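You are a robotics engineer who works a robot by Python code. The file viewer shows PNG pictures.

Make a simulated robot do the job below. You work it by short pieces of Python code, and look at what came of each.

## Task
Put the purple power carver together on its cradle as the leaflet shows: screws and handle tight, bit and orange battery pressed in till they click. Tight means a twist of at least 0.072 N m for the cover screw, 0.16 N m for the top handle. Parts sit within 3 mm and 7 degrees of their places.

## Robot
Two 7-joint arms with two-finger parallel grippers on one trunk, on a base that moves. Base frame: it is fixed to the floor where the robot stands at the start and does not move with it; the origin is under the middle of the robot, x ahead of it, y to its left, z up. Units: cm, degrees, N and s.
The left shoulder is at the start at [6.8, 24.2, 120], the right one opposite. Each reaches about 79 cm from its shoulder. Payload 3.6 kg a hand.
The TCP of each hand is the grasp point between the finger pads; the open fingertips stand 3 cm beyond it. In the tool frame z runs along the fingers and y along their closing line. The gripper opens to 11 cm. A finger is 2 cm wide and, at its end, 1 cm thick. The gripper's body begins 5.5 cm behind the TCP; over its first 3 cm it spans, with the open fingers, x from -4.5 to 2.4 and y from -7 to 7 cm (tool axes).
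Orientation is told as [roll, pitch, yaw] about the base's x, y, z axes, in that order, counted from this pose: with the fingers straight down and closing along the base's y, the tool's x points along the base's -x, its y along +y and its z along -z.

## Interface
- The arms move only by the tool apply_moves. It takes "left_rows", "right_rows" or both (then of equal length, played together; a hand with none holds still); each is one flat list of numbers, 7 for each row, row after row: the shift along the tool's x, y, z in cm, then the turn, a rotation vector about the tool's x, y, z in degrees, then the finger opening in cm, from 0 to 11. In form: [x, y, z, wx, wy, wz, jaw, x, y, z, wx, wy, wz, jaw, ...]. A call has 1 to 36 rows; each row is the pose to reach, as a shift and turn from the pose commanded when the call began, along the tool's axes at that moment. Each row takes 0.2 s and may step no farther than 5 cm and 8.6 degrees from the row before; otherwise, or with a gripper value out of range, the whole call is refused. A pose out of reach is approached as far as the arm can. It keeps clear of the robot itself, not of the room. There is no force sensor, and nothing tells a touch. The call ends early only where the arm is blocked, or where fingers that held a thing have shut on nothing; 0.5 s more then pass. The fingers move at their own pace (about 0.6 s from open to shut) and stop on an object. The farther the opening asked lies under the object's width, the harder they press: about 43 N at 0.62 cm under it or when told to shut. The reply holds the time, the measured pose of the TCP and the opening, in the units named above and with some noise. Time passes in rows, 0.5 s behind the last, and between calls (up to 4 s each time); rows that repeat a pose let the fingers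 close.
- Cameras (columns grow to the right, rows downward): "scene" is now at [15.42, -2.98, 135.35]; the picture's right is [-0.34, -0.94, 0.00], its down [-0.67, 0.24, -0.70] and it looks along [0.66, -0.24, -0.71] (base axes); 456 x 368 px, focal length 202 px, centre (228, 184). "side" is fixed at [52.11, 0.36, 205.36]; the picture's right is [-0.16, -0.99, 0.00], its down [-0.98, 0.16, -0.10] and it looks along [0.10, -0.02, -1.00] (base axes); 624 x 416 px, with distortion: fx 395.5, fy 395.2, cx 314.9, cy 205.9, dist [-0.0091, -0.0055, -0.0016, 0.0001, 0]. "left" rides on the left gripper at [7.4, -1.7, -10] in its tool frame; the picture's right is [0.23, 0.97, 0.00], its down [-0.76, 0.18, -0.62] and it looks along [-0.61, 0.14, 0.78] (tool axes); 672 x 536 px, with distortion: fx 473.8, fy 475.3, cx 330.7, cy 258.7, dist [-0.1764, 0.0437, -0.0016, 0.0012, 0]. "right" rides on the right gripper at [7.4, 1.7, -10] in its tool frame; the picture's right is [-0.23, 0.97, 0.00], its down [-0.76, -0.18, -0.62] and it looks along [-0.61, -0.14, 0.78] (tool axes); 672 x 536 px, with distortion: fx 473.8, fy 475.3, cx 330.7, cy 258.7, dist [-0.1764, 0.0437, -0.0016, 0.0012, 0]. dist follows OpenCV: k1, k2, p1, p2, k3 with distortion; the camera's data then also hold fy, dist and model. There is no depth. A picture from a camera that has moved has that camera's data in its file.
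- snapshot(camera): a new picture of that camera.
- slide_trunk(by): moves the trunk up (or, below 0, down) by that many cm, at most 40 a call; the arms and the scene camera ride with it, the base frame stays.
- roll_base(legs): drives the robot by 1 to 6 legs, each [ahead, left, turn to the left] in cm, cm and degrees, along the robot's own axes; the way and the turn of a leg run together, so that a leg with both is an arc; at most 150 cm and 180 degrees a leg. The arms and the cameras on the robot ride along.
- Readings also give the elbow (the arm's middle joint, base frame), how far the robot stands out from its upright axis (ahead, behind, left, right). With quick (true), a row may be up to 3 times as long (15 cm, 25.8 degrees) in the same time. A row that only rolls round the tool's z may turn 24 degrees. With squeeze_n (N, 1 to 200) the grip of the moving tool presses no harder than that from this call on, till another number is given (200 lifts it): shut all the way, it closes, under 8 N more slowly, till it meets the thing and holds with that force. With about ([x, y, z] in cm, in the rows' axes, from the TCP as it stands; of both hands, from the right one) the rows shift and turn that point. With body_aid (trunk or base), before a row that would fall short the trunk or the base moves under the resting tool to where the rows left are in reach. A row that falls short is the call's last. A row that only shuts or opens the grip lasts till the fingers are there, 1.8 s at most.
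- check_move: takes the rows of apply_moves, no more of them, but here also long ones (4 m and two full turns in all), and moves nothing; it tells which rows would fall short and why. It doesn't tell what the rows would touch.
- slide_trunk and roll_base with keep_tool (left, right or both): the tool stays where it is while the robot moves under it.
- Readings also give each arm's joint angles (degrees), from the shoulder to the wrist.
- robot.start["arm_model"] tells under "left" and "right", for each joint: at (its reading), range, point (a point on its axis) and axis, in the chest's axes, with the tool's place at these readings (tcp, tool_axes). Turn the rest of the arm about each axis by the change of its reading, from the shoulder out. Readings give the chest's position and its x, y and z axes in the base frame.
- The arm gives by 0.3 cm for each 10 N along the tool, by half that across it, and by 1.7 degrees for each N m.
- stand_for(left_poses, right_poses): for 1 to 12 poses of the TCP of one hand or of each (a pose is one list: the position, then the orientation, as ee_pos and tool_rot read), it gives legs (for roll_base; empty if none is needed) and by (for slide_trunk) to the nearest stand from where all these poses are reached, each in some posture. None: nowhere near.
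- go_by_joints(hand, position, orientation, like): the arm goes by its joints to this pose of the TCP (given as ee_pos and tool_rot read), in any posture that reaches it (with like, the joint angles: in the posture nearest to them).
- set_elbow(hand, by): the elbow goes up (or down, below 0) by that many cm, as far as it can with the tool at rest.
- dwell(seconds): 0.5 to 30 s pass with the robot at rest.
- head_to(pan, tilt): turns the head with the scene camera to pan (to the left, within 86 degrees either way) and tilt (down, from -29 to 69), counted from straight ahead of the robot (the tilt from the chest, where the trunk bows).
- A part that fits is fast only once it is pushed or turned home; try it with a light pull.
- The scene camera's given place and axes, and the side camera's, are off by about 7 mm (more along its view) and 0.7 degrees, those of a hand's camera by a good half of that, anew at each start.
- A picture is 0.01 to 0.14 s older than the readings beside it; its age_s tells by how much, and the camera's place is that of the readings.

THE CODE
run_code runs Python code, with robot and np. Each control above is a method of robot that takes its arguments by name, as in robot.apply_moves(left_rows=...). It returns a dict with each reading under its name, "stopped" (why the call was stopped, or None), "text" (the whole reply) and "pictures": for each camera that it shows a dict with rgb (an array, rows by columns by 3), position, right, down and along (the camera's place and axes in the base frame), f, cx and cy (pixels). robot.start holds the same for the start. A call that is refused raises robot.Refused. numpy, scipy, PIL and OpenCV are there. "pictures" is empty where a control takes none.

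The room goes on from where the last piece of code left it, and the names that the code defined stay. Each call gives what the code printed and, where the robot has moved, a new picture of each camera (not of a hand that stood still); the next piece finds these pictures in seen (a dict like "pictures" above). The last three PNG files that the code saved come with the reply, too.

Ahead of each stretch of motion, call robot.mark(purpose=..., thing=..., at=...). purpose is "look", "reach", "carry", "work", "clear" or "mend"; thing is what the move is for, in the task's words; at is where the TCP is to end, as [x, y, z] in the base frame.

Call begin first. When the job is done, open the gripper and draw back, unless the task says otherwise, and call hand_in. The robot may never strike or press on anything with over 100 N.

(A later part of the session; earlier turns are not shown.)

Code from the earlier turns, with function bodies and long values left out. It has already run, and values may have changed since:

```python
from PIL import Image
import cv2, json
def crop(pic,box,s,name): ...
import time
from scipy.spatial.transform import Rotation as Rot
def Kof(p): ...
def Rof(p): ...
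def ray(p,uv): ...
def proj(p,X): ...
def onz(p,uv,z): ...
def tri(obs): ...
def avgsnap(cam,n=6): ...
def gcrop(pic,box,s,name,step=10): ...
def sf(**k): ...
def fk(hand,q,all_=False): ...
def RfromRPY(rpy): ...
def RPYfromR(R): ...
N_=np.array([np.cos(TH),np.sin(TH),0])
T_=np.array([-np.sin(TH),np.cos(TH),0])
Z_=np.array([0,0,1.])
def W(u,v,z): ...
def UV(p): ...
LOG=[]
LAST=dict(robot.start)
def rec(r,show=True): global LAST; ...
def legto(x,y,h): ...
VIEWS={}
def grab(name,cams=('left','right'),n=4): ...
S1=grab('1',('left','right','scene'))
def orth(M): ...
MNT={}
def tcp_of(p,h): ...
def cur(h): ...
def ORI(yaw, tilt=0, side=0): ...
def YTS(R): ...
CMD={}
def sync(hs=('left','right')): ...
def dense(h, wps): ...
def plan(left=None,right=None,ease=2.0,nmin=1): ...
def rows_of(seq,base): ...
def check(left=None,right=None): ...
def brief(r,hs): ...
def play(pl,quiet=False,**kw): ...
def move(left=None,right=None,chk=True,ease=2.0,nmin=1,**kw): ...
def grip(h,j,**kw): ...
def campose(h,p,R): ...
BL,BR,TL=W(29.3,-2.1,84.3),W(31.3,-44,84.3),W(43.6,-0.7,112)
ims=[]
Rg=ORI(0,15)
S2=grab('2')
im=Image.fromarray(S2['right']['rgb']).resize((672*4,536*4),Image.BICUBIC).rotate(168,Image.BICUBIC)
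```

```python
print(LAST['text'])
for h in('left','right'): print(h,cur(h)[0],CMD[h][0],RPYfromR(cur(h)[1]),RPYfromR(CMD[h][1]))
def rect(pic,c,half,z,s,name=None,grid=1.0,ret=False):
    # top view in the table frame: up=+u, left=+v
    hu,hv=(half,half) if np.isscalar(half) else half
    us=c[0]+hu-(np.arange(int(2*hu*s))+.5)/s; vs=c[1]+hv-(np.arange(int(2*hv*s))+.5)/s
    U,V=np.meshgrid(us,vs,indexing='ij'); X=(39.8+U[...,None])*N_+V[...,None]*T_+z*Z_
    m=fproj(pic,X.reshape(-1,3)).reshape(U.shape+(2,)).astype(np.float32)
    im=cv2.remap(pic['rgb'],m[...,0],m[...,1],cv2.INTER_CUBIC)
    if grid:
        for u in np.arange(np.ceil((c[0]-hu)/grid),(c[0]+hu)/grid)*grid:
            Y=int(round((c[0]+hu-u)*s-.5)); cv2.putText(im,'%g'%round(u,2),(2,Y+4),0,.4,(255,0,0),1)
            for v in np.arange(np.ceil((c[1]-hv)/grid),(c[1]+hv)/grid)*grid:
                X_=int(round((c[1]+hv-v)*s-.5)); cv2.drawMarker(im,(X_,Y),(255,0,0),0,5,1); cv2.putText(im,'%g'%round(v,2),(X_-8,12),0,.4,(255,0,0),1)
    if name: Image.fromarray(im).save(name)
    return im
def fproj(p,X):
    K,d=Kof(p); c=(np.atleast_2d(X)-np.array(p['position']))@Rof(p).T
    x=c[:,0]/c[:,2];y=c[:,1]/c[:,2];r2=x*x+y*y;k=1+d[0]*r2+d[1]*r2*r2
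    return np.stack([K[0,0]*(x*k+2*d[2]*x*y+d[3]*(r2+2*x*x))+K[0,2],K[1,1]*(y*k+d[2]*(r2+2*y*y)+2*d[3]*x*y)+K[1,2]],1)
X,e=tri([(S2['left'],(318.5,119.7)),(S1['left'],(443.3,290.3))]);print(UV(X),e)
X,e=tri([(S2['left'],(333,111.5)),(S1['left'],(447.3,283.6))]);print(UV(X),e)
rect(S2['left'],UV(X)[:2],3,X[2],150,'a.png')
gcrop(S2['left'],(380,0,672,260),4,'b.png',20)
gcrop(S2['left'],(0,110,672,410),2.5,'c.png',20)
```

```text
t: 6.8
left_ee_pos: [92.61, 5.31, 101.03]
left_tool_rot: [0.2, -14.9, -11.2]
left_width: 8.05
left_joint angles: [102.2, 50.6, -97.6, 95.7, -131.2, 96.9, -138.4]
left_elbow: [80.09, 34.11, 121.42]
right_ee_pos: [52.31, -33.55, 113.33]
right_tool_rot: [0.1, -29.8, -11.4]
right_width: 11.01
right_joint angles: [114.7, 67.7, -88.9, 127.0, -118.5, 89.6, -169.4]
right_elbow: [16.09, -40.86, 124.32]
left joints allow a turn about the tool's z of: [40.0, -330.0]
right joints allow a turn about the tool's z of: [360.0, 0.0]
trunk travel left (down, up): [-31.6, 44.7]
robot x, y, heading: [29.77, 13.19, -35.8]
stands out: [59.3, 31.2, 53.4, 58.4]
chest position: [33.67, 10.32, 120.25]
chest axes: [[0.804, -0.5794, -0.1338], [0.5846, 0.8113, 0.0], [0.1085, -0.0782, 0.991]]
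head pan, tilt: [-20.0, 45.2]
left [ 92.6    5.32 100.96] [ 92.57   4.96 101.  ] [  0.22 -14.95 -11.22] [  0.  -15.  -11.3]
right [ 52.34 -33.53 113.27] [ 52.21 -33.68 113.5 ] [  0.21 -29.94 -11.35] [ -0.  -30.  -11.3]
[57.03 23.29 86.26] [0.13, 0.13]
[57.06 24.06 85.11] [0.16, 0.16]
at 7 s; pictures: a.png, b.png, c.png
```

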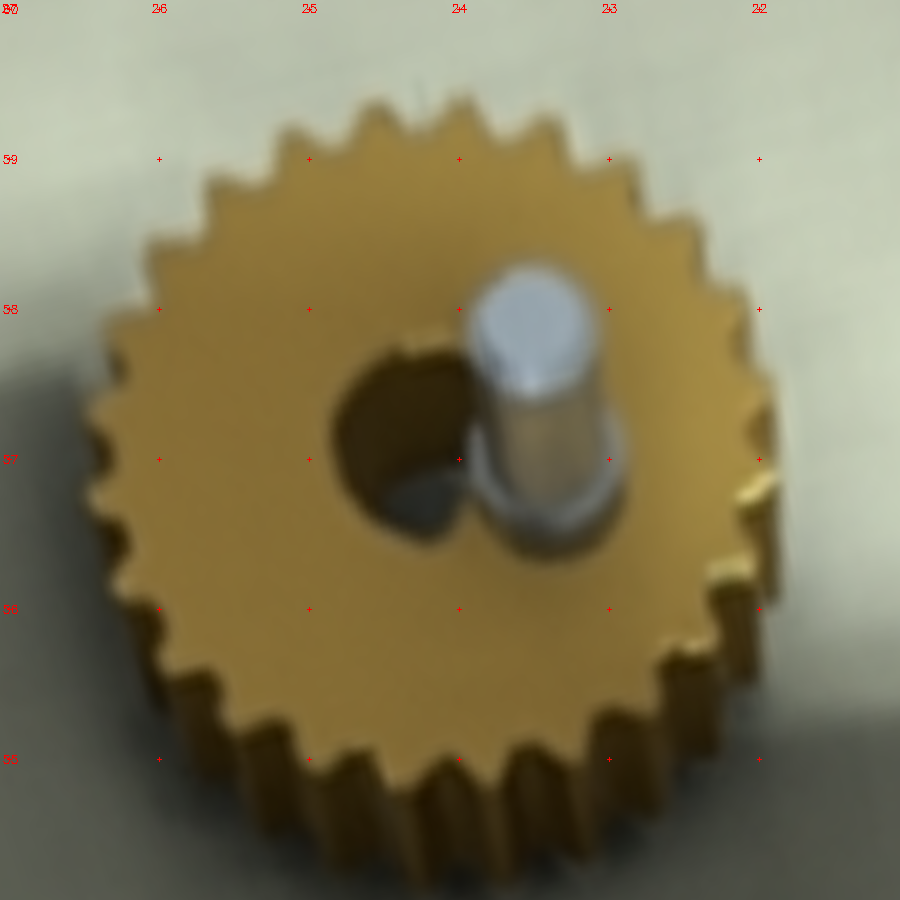

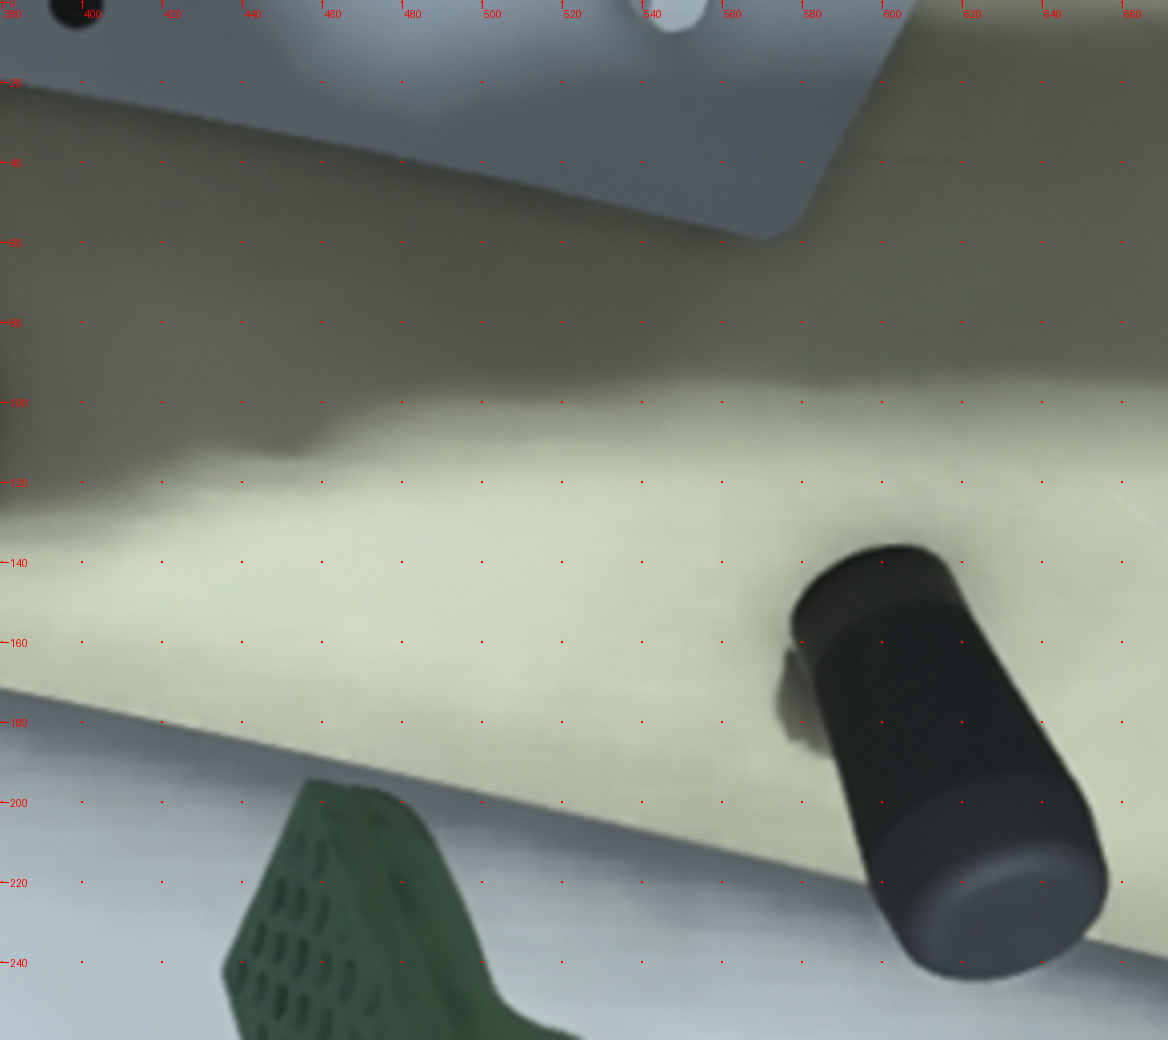

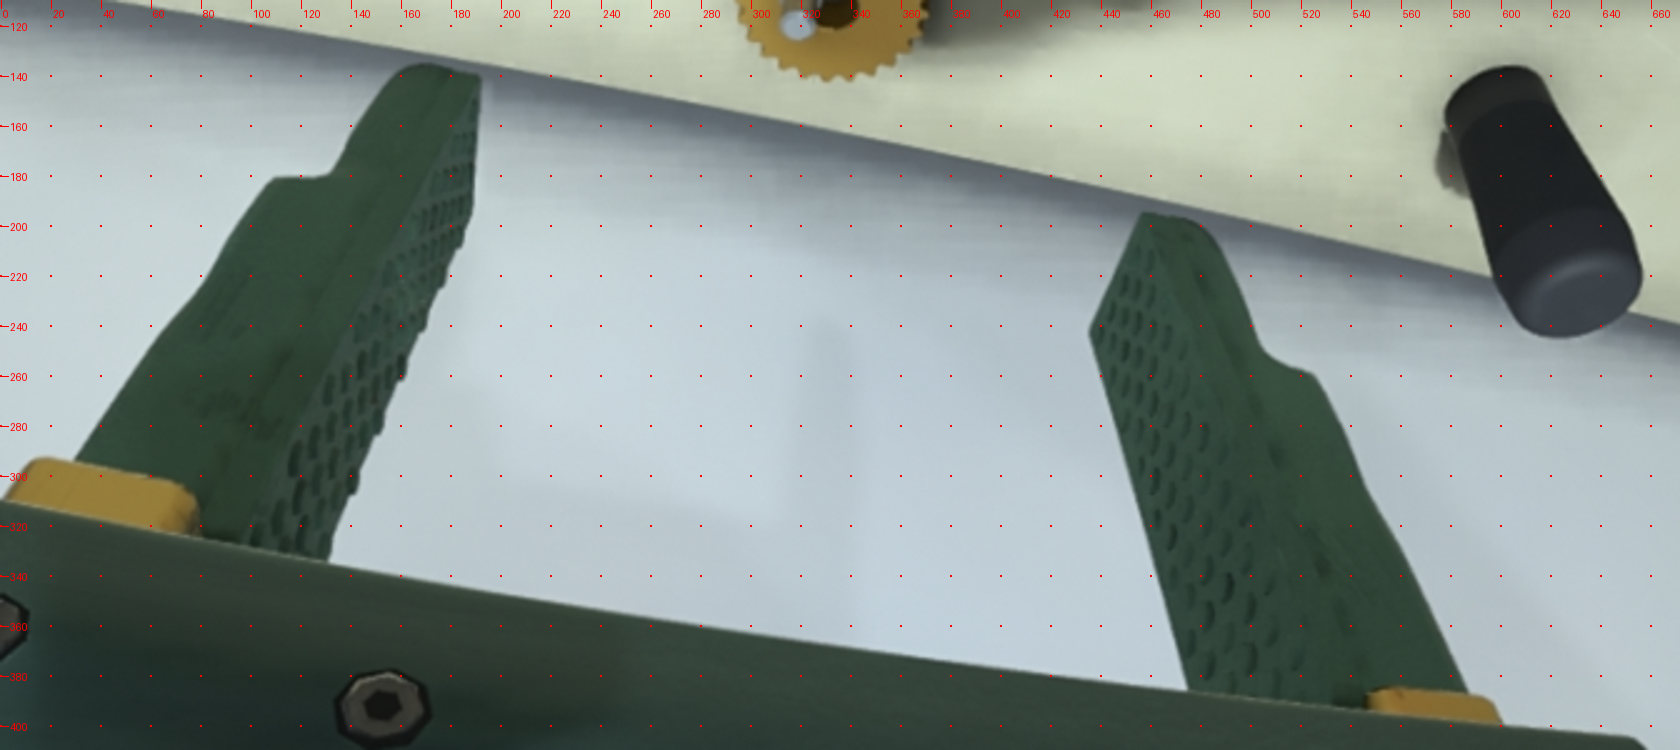

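```python
ims=[]
for k in('0L','0R','1L','1R'):
    im=rect(VIEWS[k],(27,7),(7,10),84.2,35,grid=2); ims.append(im)
Image.fromarray(np.vstack([np.hstack(ims[:2]),np.hstack(ims[2:])])).save('a.png')
def patch(pic,c,e1,e2,h1,h2,s,gray=False):
    a=(np.arange(int(round(2*h1*s)))+.5)/s-h1; b=(np.arange(int(round(2*h2*s)))+.5)/s-h2
    A,B=np.meshgrid(a,b); X=c+A[...,None]*e1+B[...,None]*e2
    m=fproj(pic,X.reshape(-1,3)).reshape(A.shape+(2,)).astype(np.float32)
    src=pic['rgb'].astype(np.float32).mean(2) if gray else pic['rgb']
    return cv2.remap(src,m[...,0],m[...,1],cv2.INTER_CUBIC),m
lBL,e=tri([(VIEWS['0R'],(383.5,291)),(VIEWS['1R'],(483,126.5)),(VIEWS['1L'],(183,118.5))]);print(UV(lBL),e)
lBR,e=tri([(VIEWS['2R'],(108.5,49)),(VIEWS['1R'],(221,314))]);print(UV(lBR),e)
lM,e=tri([(VIEWS['2R'],(562.5,93.5)),(VIEWS['1R'],(499.3,265.7)),(VIEWS['1L'],(127.5,250))]);print(UV(lM),e)
le1=(lBR-lBL)/np.linalg.norm(lBR-lBL); ln=np.cross(le1,lM-lBL);ln/=np.linalg.norm(ln); le2=-np.cross(ln,le1)
lc=lBL+21*le1-15*le2
ims=[patch(VIEWS[k],lc,le1,le2,22,16,16)[0] for k in('0R','1R','2R','1L','0side','1scene')]
Image.fromarray(np.vstack([np.hstack(ims[:2]),np.hstack(ims[2:4]),np.hstack(ims[4:])])).save('b.png')
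```

```text
[28.64 -1.25 85.21] [0.44, 0.15, 0.34]
[ 31.35 -41.7   85.23] [0.06, 0.06]
[35.77 -6.67 97.01] [0.16, 0.24, 0.24]
at 7 s; pictures: a.png, b.png
```

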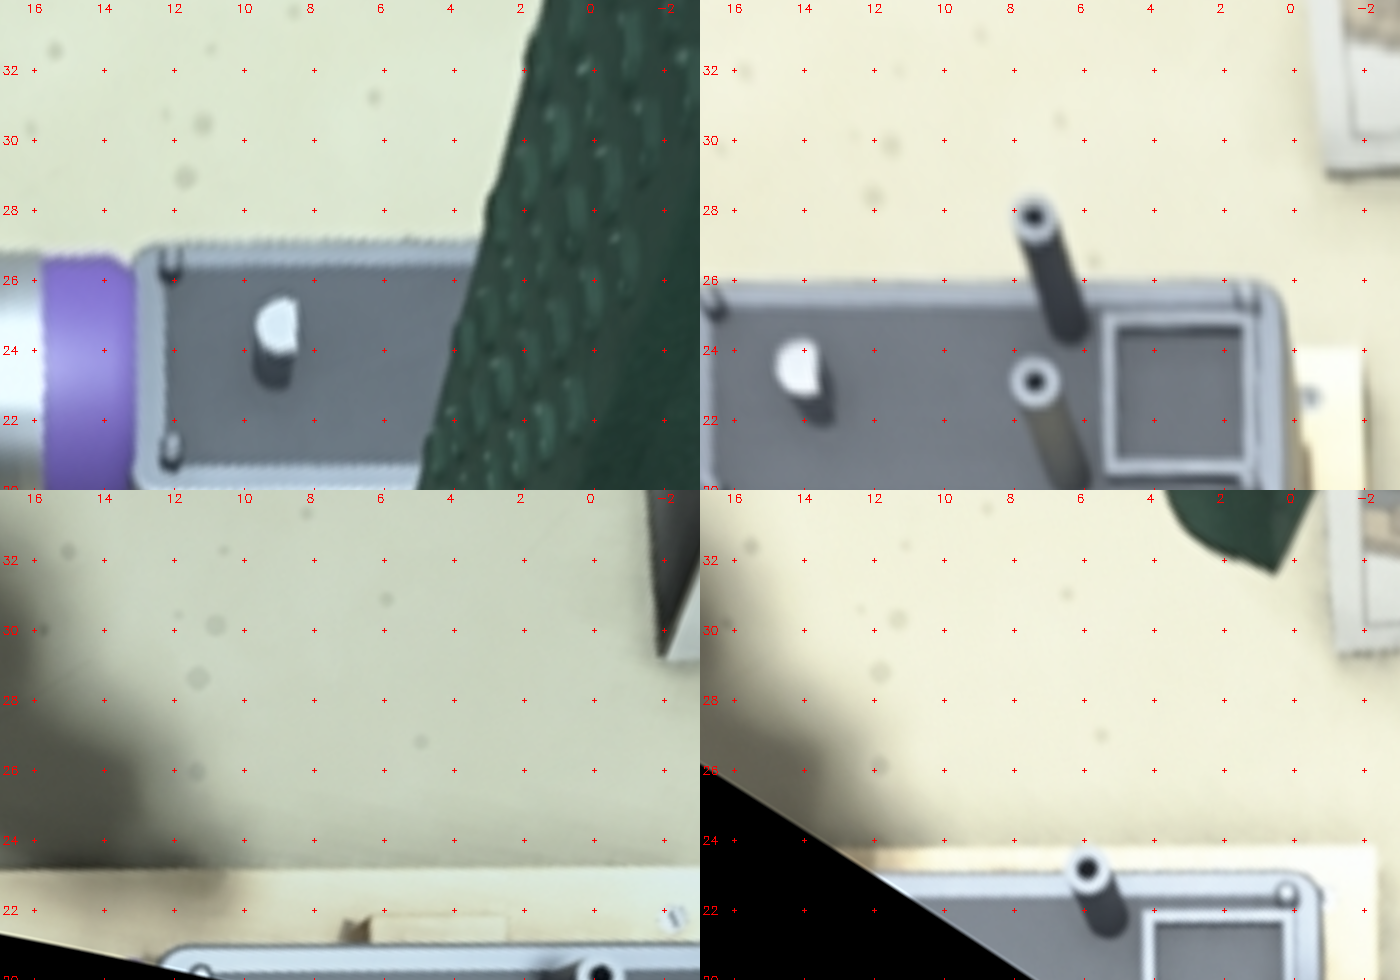

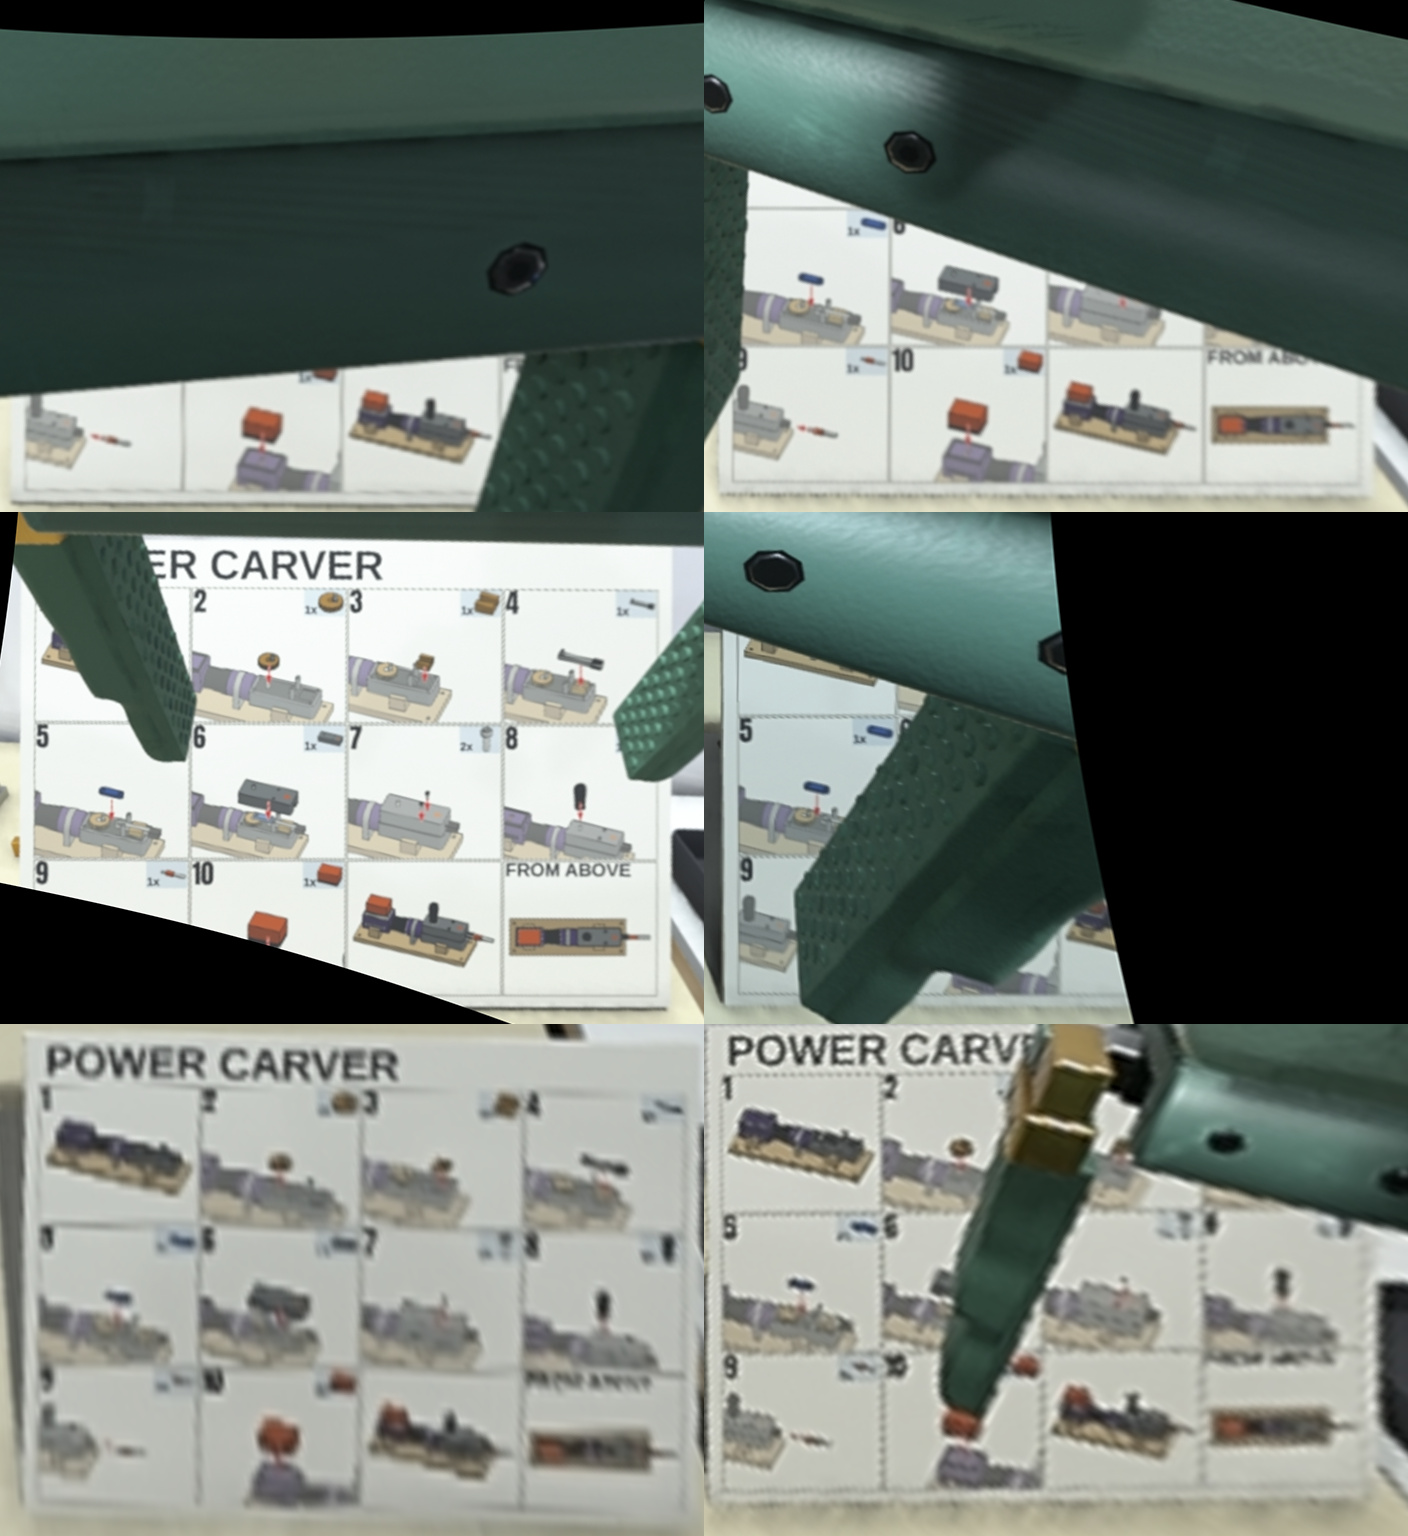

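```python
from scipy.optimize import least_squares
from scipy.ndimage import gaussian_filter, map_coordinates
CAL={c:np.zeros(6) for c in('left','right','side','scene')}
def cal(p,x=None):
    if isinstance(p,str): p=VIEWS[p]
    x=CAL[p['cam']] if x is None else x; q=dict(p); Rc=Rof(p)
    q['position']=np.array(p['position'])+Rc.T@x[:3]
    q['right'],q['down'],q['along']=Rot.from_rotvec(np.radians(x[3:6])).as_matrix().T@Rc
    return q
OBS={};PTS={};PLANE={}
def addobs(n,v,uv,sg=.4): OBS[(n,v)]=(np.array(uv,float),sg)
def match(n,X,e1,e2,half,ref,others,srch=1.5,thr=.85,sg=.25,s=None,hp=None,verbose=False):
    pr=cal(ref); s=s or 2.5*pr['f']/np.linalg.norm(X-pr['position'])
    nh=int(round(half*s));ns=int(round(srch*s));half=nh/s;srch=ns/s
    def get(p,h):
        a,m=patch(p,X,e1,e2,h,h,s,True)
        if hp: a=a/(gaussian_filter(a,hp*s)+1)
        return a,m
    T,m=get(pr,half+srch);T=T[ns:-ns,ns:-ns];m=m[ns:-ns,ns:-ns]
    H,Wd=pr['rgb'].shape[:2]
    if m.min()<1 or m[...,0].max()>Wd-2 or m[...,1].max()>H-2: return []
    got=[]
    for v in others:
        if v==ref: continue
        p=cal(v)
        if (X-p['position'])@p['along']<.6*np.linalg.norm(X-p['position']): continue
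        I,m=get(p,half+srch); C=cv2.matchTemplate(I,T,cv2.TM_CCOEFF_NORMED); _,mx,_,(a,b)=cv2.minMaxLoc(C)
        if verbose: print(n,v,round(mx,2),(a-ns)/s,(b-ns)/s)
        if mx<thr or a in(0,2*ns) or b in(0,2*ns): continue
        mm=m[b:b+2*nh,a:a+2*nh];H,Wd=p['rgb'].shape[:2]
        if mm.min()<1 or mm[...,0].max()>Wd-2 or mm[...,1].max()>H-2: continue
        Z=C[b-1:b+2,a-1:a+2].astype(float);g=np.array([Z[1,2]-Z[1,0],Z[2,1]-Z[0,1]])/2;hxy=(Z[2,2]+Z[0,0]-Z[0,2]-Z[2,0])/4
        Hs=np.array([[Z[1,2]+Z[1,0]-2*Z[1,1],hxy],[hxy,Z[2,1]+Z[0,1]-2*Z[1,1]]])
        if np.linalg.det(Hs)<=0: continue
        d=-np.linalg.solve(Hs,g)
        if abs(d).max()>1.5: continue
        addobs(n,v,fproj(p,X+e1*(a+d[0]-ns)/s+e2*(b+d[1]-ns)/s)[0],sg);got.append(v)
    if got:
        if (n,ref) not in OBS: addobs(n,ref,fproj(pr,X)[0],sg)
        PTS.setdefault(n,X.copy())
    return got
for i,(px,py) in enumerate([(42,737),(172,737),(111,793),(198,737),(330,737),(268,797),(42,875),(165,877),(202,875),(325,876),(378,908),(432,915),(530,937),(587,937),(525,871),(590,871),(60,822),(222,820),(365,818),(268,922),(98,822),(328,604),(200,602),(485,604),(355,602),(512,602),(580,660),(268,662),(240,565),(350,565),(580,798),(510,737),(355,737)]):
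    X=lc+le1*(px/16-22)+le2*((py-512)/16-16)
    print(i,match('leaf%d'%i,X,le1,le2,1.05,'2R',['0R','1R','1L','0side'],thr=.8),end='; ')
for i,(px,py) in enumerate([(750,425),(820,432),(965,460)]):
    X=lc+le1*((px-704)/16-22)+le2*(py/16-16)
    print(i,match('leafb%d'%i,X,le1,le2,1.3,'1R',['0R','1L','0side'],thr=.8),end='; ')
for i,(u,v) in enumerate([(32.25,15.05),(30.15,10.8),(28.65,11.35),(25.95,11.4),(30.9,5.95),(33.35,8.25),(26.8,4.97),(32.3,10.6)]):
    print(i,match('tab%d'%i,W(u,v,84.2),N_,T_,.5,'1L',['0L','0R','1R'],srch=.9,thr=.75,hp=.6,sg=.35),end='; ');PLANE['tab%d'%i]='table'
gcrop(VIEWS['1L'],(110,115,160,205),10,'a.png');gcrop(VIEWS['1L'],(465,195,525,265),10,'b.png')
a=Image.open('a.png');b=Image.open('b.png');gcrop(VIEWS['2L'],(155,125,205,215),10,'a.png');gcrop(VIEWS['2L'],(425,185,485,255),10,'b.png')
def tile(specs,name,ncol=2):
    ims=[]
    for sp in specs:
        if isinstance(sp,np.ndarray): ims.append(Image.fromarray(sp)); continue
        gcrop(VIEWS[sp[0]] if isinstance(sp[0],str) else sp[0],sp[1],sp[2],'/tmp/t_.png',*sp[3:]); ims.append(Image.open('/tmp/t_.png').copy())
    w=max(i.width for i in ims);h=max(i.height for i in ims);nr=-(-len(ims)//ncol)
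    o=Image.new('RGB',(w*min(ncol,len(ims)),h*nr))
    for k,i in enumerate(ims): o.paste(i,(w*(k%ncol),h*(k//ncol)))
    o.save(name)
tile([('1L',(110,115,170,185),10),('1L',(465,195,525,265),10),('2L',(155,125,215,195),10),('2L',(425,185,485,255),10)],'a.png')
tile([('2R',(140,190,200,260),10),('2R',(490,120,550,200),10)],'b.png')
```

```text
0 ['1L', '0side']; 1 []; 2 ['1R', '1L', '0side']; 3 []; 4 ['0side']; 5 ['1R', '0side']; 6 []; 7 ['1R', '0side']; 8 ['1R', '0side']; 9 ['1R', '0side']; 10 ['0R', '1R', '0side']; 11 ['0R', '1R', '0side']; 12 ['1R']; 13 ['1R']; 14 ['1R']; 15 []; 16 ['1R', '1L', '0side']; 17 ['1R', '0side']; 18 ['1R', '0side']; 19 ['0R', '1R', '0side']; 20 ['1R', '1L', '0side']; 21 ['0side']; 22 ['0side']; 23 ['0side']; 24 ['0side']; 25 ['0side']; 26 ['0side']; 27 ['0side']; 28 ['0side']; 29 ['0side']; 30 ['0side']; 31 ['0side']; 32 ['0side']; 0 ['0R', '1L', '0side']; 1 ['0R', '0side']; 2 ['0R', '0side']; 0 ['0L', '0R', '1R']; 1 ['0L', '0R', '1R']; 2 ['0L', '0R', '1R']; 3 ['1R']; 4 ['0L', '0R', '1R']; 5 ['0L', '0R', '1R']; 6 ['1R']; 7 ['0L', '0R', '1R'];
at 7 s; pictures: a.png, t_.png, b.png
```

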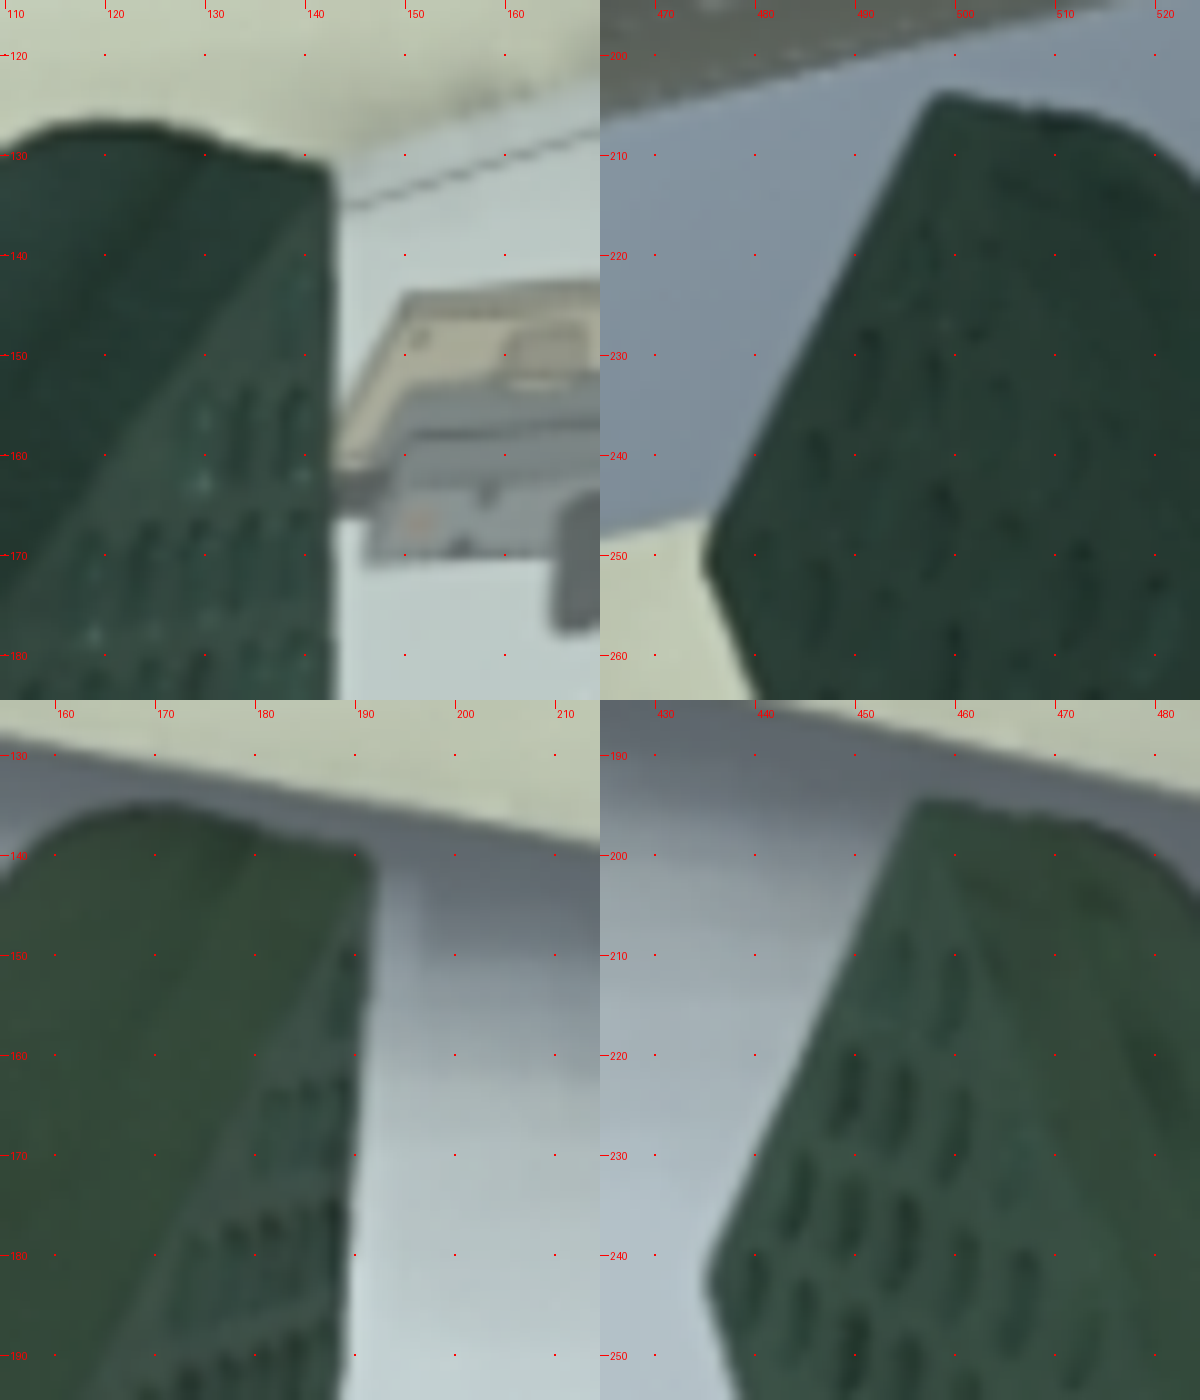

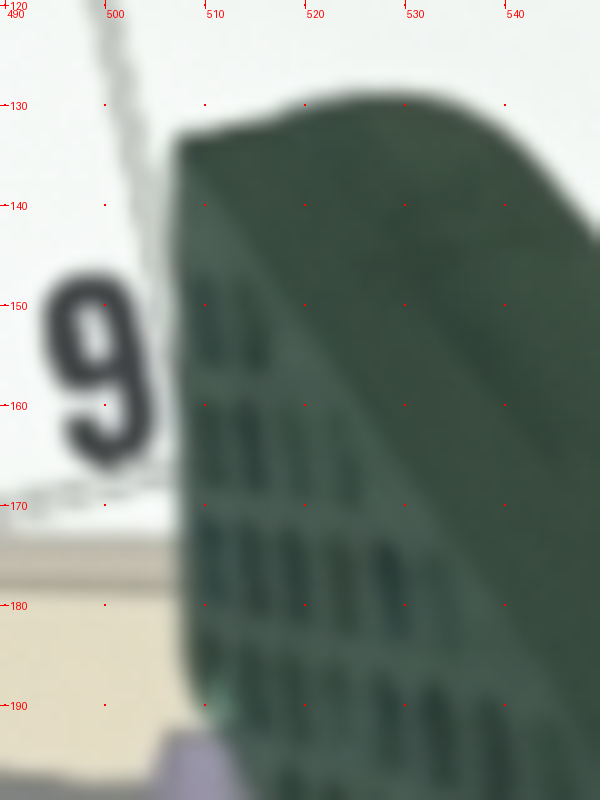

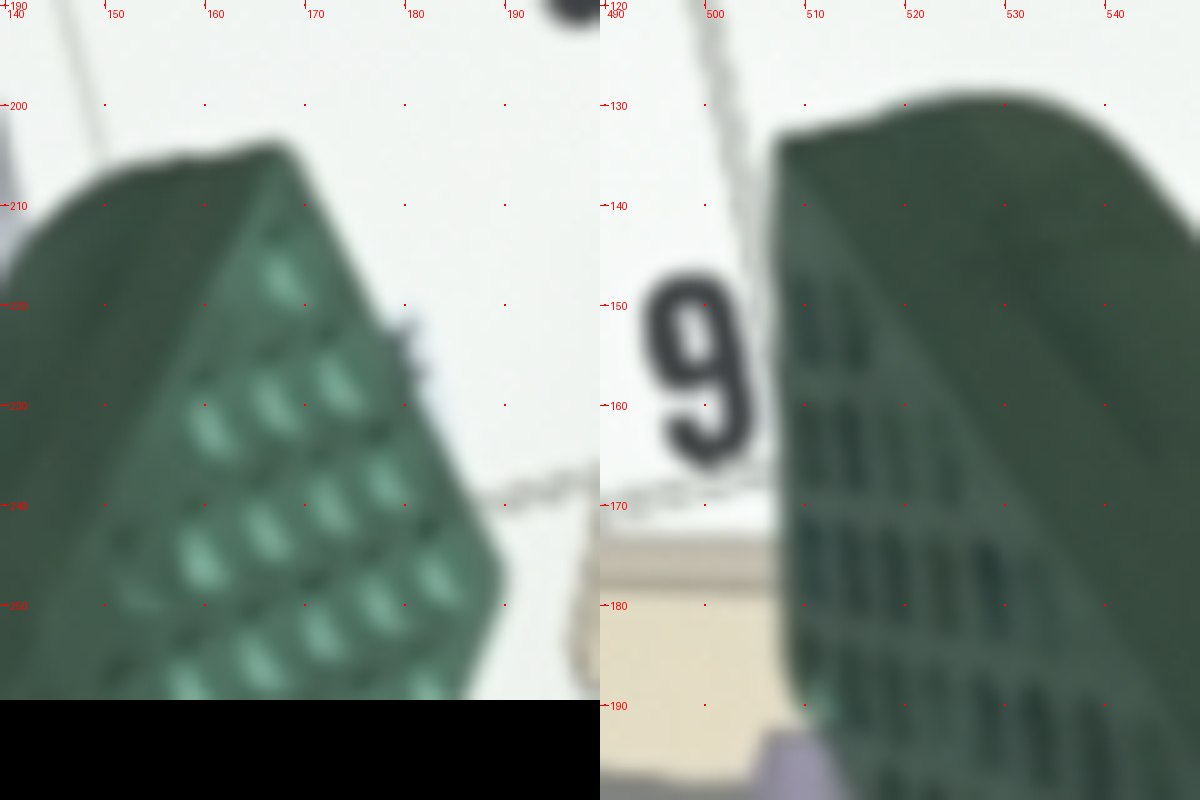

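```python
import io
def gimg(pic,box,s,step=10):
    b=io.BytesIO(); b.name='x.bmp'; gcrop(pic,box,s,b,step); b.seek(0); return Image.open(b).copy()
def tile(specs,name,ncol=2):
    ims=[Image.fromarray(sp) if isinstance(sp,np.ndarray) else sp if isinstance(sp,Image.Image) else gimg(VIEWS[sp[0]] if isinstance(sp[0],str) else sp[0],*sp[1:]) for sp in specs]
    w=max(i.width for i in ims);h=max(i.height for i in ims);nr=-(-len(ims)//ncol)
    o=Image.new('RGB',(w*min(ncol,len(ims)),h*nr))
    for k,i in enumerate(ims): o.paste(i,(w*(k%ncol),h*(k//ncol)))
    o.save(name)
FING=[('left',11,1,-1,(142.8,131.2)),('left',11,1,1,(497.6,203.0)),('left',11,-1,1,(474.2,250.3)),
('left',8.05,1,-1,(192.3,139.5)),('left',8.05,1,1,(456.0,193.8)),('left',8.05,-1,1,(434.5,242.3)),
('right',11,1,-1,(168.2,203.0)),('right',11,-1,-1,(190.7,247.3)),('right',11,1,1,(507.0,132.8)),('right',11,-1,1,(508,187.5))]
for n,d in {'postN':{'0side':(339.6,232),'0R':(451.7,253.3)},'postF':{'0side':(340.2,218.5),'0R':(447.3,281.8)},
 'shaftc':{'0side':(318.3,224.8),'0R':(503.5,254),'0L':(154.8,245)},'pls1':{'0side':(354.7,242),'0R':(392.3,186.2),'0L':(82.3,142.8)},
 'pls2':{'0side':(238.5,237.7),'0L':(374.8,248.3)},'con1':{'0side':(251.7,224.8),'0L':(323.6,300.7)},'con2':{'0side':(251.8,219),'0L':(317.7,310)},
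 'gpin0':{'2L':(318.5,119.7),'1L':(443.3,290.3)},'cvh1_0':{'1L':(454.7,216.8),'0side':(272.6,130.7)},'cvh2_0':{'1L':(458.6,242.4),'0side':(272.4,119.2),'2L':(398.4,0.6)}}.items():
    for v,uv in d.items(): addobs(n,v,uv,.4)
for v,(px,py) in {'1L':(601,976-490),'1R':(1087-700,869-490)}.items():
    addobs('postF',v,fproj(VIEWS[v],W(34-py/35,17-px/35,84.2))[0],.6)
def toolcam(h,x=None):
    q=campose(h,np.zeros(3),np.eye(3)); return cal(q,x)
PL={'table':84.2};FP=np.array([1.,0,3.])
def BA(verbose=True,posenoise=(0.015,0.02)):
    global FP
    cnt={}
    for (n,v) in OBS: cnt.setdefault(n,[]).append(v)
    names=[n for n in cnt if len(cnt[n])>1]; ix={n:i for i,n in enumerate(names)}
    for n in names: PTS[n]=tri([(cal(v),OBS[(n,v)][0]) for v in cnt[n]])[0]
    cams=list(CAL); byv={}
    for (n,v),(uv,sg) in OBS.items():
        if n in ix: byv.setdefault(v,[]).append((ix[n],uv,sg))
    byv={v:(np.array([a[0] for a in L]),np.array([a[1] for a in L]),np.array([a[2] for a in L])) for v,L in byv.items()}
    vs=list(byv);pls=list(PL); pidx=[(ix[n],pls.index(PLANE[n])) for n in names if n in PLANE]
    x0=np.concatenate([CAL[c] for c in cams]+[FP,[PL[k] for k in pls],np.zeros(6*len(vs))]+[PTS[n] for n in names]); o1=27+len(pls);o2=o1+6*len(vs)
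    def res(x,det=False):
        C={c:x[6*i:6*i+6] for i,c in enumerate(cams)};X=x[o2:].reshape(-1,3);out=[];D={}
        for k,v in enumerate(vs):
            i,uv,sg=byv[v];dv=x[o1+6*k:o1+6*k+6]
            e=fproj(cal(v,C[VIEWS[v]['cam']]+dv),X[i])-uv;D[v]=(i,e,dv);out.append((e/sg[:,None]).ravel());out.append(dv/np.repeat(posenoise,3))
        tc={h:toolcam(h,C[h]) for h in('left','right')}
        fe=np.array([fproj(tc[h],np.array([sx*x[24],sy*(w/2+x[25]),x[26]]))[0]-uv for h,w,sx,sy,uv in FING]);out.append(fe.ravel()/.5)
        out.append((x[24:27]-[1,0,3])/[.1,.05,.1])
        for c in cams: out.append(C[c]/(np.array([.3,.3,.4,.35,.35,.35])*(1 if c in('left','right') else 2)))
        out.append(np.array([(X[i,2]-x[27+k])/.005 for i,k in pidx]))
        return (D,fe) if det else np.concatenate(out)
    sol=least_squares(res,x0,loss='soft_l1',f_scale=2.0,x_scale='jac',max_nfev=30);x=sol.x
    sd=np.sqrt(np.diag(np.linalg.pinv(sol.jac.T@sol.jac)))
    for i,c in enumerate(cams): CAL[c]=x[6*i:6*i+6]
    FP=x[24:27]
    for k,n in enumerate(pls): PL[n]=x[27+k]
    for n,i in ix.items(): PTS[n]=x[o2+3*i:o2+3*i+3]
    if verbose:
        for i,c in enumerate(cams[:3]): print(c,CAL[c],'sd',sd[6*i:6*i+6])
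        print('FP',FP,sd[24:27],{k:round(v,3) for k,v in PL.items()},sd[27:o1]);D,fe=res(x,True)
        for v,(i,e,dv) in D.items():
            m=np.linalg.norm(e,axis=1);print(' ',v,len(i),'rms %.2f'%np.sqrt((m**2).mean()),'dv',dv,[(names[a],round(b,1)) for a,b in zip(i,m) if b>.9])
        print('finger res',np.linalg.norm(fe,axis=1))
t0=time.time();BA();print(time.time()-t0)
for n in PTS:
    if not n.startswith(('leaf','tab')): print(n,UV(PTS[n]))
```

```text
left [ 0.29  0.04  0.04  0.23 -0.03  0.11] sd [0.03 0.07 0.08 0.09 0.08 0.06]
right [-0.1   0.06 -0.64 -0.11 -0.24 -0.15] sd [0.02 0.06 0.08 0.08 0.06 0.06]
side [-0.09 -0.34  0.47 -0.29 -0.18 -0.5 ] sd [0.25 0.4  0.17 0.2  0.12 0.1 ]
FP [0.97 0.09 2.79] [0.01 0.03 0.1 ] {'table': np.float64(84.434)} [0.14]
  1L 17 rms 0.29 dv [ 0.03 -0.03 -0.    0.03  0.11  0.  ] []
  0side 38 rms 0.16 dv [-0. -0.  0. -0. -0. -0.] []
  2R 29 rms 0.05 dv [-0.    0.08  0.   -0.05 -0.01  0.01] []
  1R 27 rms 0.12 dv [-0.01 -0.02  0.    0.08 -0.01 -0.  ] []
  0R 16 rms 0.11 dv [ 0.    0.    0.   -0.03  0.01 -0.  ] []
  0L 11 rms 0.22 dv [-0.02  0.01 -0.   -0.03 -0.04 -0.01] []
  2L 2 rms 0.24 dv [-0.01 -0.   -0.    0.   -0.01 -0.  ] []
finger res [0.85 0.51 0.25 0.11 0.21 0.22 0.13 0.31 0.11 0.78]
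4.4068284034729
postN [14.99  4.14 94.65]
postF [18.67  4.14 94.7 ]
shaftc [16.77 10.25 92.75]
pls1 [12.35 -1.   86.08]
pls2 [12.08 33.97 86.06]
con1 [15.84 29.03 93.66]
con2 [17.49 29.05 93.56]
gpin0 [57.   23.66 86.04]
cvh1_0 [45.   25.28 87.29]
cvh2_0 [48.61 25.66 87.38]
at 7 s; pictures: none, as the robot has not moved
```

```python
np.set_printoptions(precision=3,suppress=True)
for h in('left','right'):
    for p in (LAST['pictures'][h],seen[h],VIEWS['2'+h[0].upper()],robot.snapshot(camera=h)['pictures'][h]):
        t,R=tcp_of(p,h);print(h,t,RPYfromR(R),p.get('age_s'))
for k,r in (('0',robot.start),('1',LOG[0]),('2',LOG[1])):
    for h in('left','right'):
        T,A=fk(h,r[h+'_joint angles']);C=np.array(r['chest axes']).T
        t,R=tcp_of(VIEWS[k+h[0].upper()],h)
        print(k,h,'reading-cam',np.array(r[h+'_ee_pos'])-t,np.array(r[h+'_tool_rot'])-RPYfromR(R),' fk-cam',C@T+r['chest position']-t,RPYfromR(orth(C@A))-RPYfromR(R))
BA(posenoise=(.06,.1))
BA(posenoise=(.003,.005))
np.set_printoptions(precision=2,suppress=True)
```

```text
Traceback (most recent call last):
  File "code18", line 4, in <module>
    for p in (LAST['pictures'][h],seen[h],VIEWS['2'+h[0].upper()],robot.snapshot(camera=h)['pictures'][h]):
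              ~~~~~~~~~~~~~~~~^^^
KeyError: 'left'
at 7 s; pictures: none, as the robot has not moved
```

```python
print(LAST['pictures'].keys(),seen.keys())
for h in('left','right'):
    for p in (seen.get(h),VIEWS['2'+h[0].upper()],robot.snapshot(camera=h)['pictures'][h]):
        if p: t,R=tcp_of(p,h);print(h,t,RPYfromR(R),p.get('age_s'))
for k,r in (('0',robot.start),('1',LOG[0]),('2',LOG[1])):
    for h in('left','right'):
        T,A=fk(h,r[h+'_joint angles']);C=np.array(r['chest axes']).T
        t,R=tcp_of(VIEWS[k+h[0].upper()],h)
        print(k,h,'reading-cam',np.array(r[h+'_ee_pos'])-t,np.array(r[h+'_tool_rot'])-RPYfromR(R),' fk-cam',C@T+r['chest position']-t,RPYfromR(orth(C@A))-RPYfromR(R))
BA(posenoise=(.003,.005))
BA(posenoise=(.06,.1))
np.set_printoptions(precision=2,suppress=True)
```

```text
dict_keys([]) dict_keys(['scene', 'right', 'left', 'side'])
left [ 92.601   5.321 100.955] [  0.216 -14.953 -11.216] 0.027
left [ 92.601   5.321 100.955] [  0.216 -14.953 -11.216] 0.027
left [ 92.601   5.321 100.955] [  0.216 -14.953 -11.216] 0.027
right [ 52.34  -33.528 113.266] [  0.208 -29.944 -11.353] 0.038
right [ 52.34  -33.528 113.266] [  0.208 -29.944 -11.353] 0.038
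right [ 52.34  -33.528 113.266] [  0.208 -29.944 -11.353] 0.038
0 left reading-cam [ 0.002 -0.197 -0.07 ] [-0.085  0.003 -0.075]  fk-cam [-0.063 -0.141 -0.095] [ 0.06   0.065 -0.006]
0 right reading-cam [ 0.057  0.001 -0.01 ] [ 0.     0.003 -0.068]  fk-cam [0.022 0.065 0.013] [ 0.038  0.06  -0.061]
1 left reading-cam [-0.051  0.153  0.017] [0.05  0.136 0.053]  fk-cam [-0.064  0.113 -0.005] [0.039 0.042 0.08 ]
1 right reading-cam [0.134 0.076 0.02 ] [ 0.094  0.001 -0.156]  fk-cam [ 0.037  0.091 -0.021] [ 0.06  -0.059 -0.047]
2 left reading-cam [ 0.009 -0.011  0.075] [-0.016  0.053  0.016]  fk-cam [ 0.015 -0.053 -0.   ] [ 0.029  0.025 -0.065]
2 right reading-cam [-0.03  -0.022  0.064] [-0.108  0.144 -0.047]  fk-cam [-0.085  0.02   0.067] [-0.028  0.105  0.008]
left [ 0.212 -0.002  0.2    0.515  0.218  0.344] sd [0.021 0.05  0.036 0.061 0.063 0.057]
right [-0.029  0.013 -0.445  0.155 -0.446 -0.48 ] sd [0.017 0.048 0.024 0.045 0.036 0.038]
side [-0.421 -0.815  0.631 -0.572 -0.021 -0.529] sd [0.25  0.43  0.136 0.214 0.121 0.099]
FP [0.974 0.084 2.97 ] [0.008 0.018 0.071] {'table': np.float64(83.497)} [0.075]
  1L 17 rms 0.40 dv [ 0.003 -0.001  0.     0.003  0.009  0.001] []
  0side 38 rms 0.28 dv [-0. -0.  0. -0. -0. -0.] []
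  2R 29 rms 0.09 dv [-0.001  0.001 -0.    -0.001 -0.001  0.   ] []
  1R 27 rms 0.19 dv [-0.001  0.     0.001 -0.001 -0.003  0.   ] []
  0R 16 rms 0.26 dv [ 0.001 -0.001 -0.     0.002  0.004 -0.001] []
  0L 11 rms 0.47 dv [-0.002  0.001 -0.001 -0.002 -0.007 -0.001] []
  2L 2 rms 0.28 dv [-0.001 -0.    -0.     0.    -0.001 -0.   ] []
finger res [0.529 0.169 0.354 0.514 0.29  0.277 1.18  0.457 0.599 0.514]
left [ 0.227 -0.088  0.267  0.172  0.166  0.244] sd [0.039 0.07  0.102 0.145 0.135 0.08 ]
right [-0.088 -0.027 -0.433  0.014 -0.278 -0.201] sd [0.038 0.067 0.098 0.135 0.12  0.077]
side [-0.179 -0.486  0.391 -0.315 -0.168 -0.491] sd [0.275 0.431 0.216 0.234 0.167 0.148]
FP [0.969 0.061 2.955] [0.009 0.03  0.089] {'table': np.float64(83.821)} [0.201]
  1L 17 rms 0.11 dv [ 0.049 -0.017 -0.025  0.048  0.127 -0.025] []
  0side 38 rms 0.13 dv [-0.002 -0.005  0.002 -0.006 -0.003 -0.009] []
  2R 29 rms 0.03 dv [-0.047  0.023 -0.039 -0.012 -0.072  0.016] []
  1R 27 rms 0.08 dv [ 0.026 -0.015  0.042  0.024  0.029  0.018] []
  0R 16 rms 0.10 dv [ 0.01   0.022  0.001 -0.026  0.01   0.003] []
  0L 11 rms 0.10 dv [-0.027 -0.01   0.003 -0.011 -0.078 -0.004] []
  2L 2 rms 0.01 dv [-0.005 -0.001 -0.001  0.001 -0.007 -0.002] []
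finger res [0.417 0.332 0.152 0.291 0.132 0.18  0.164 0.408 0.144 0.441]
at 7 s; pictures: none, as the robot has not moved
```

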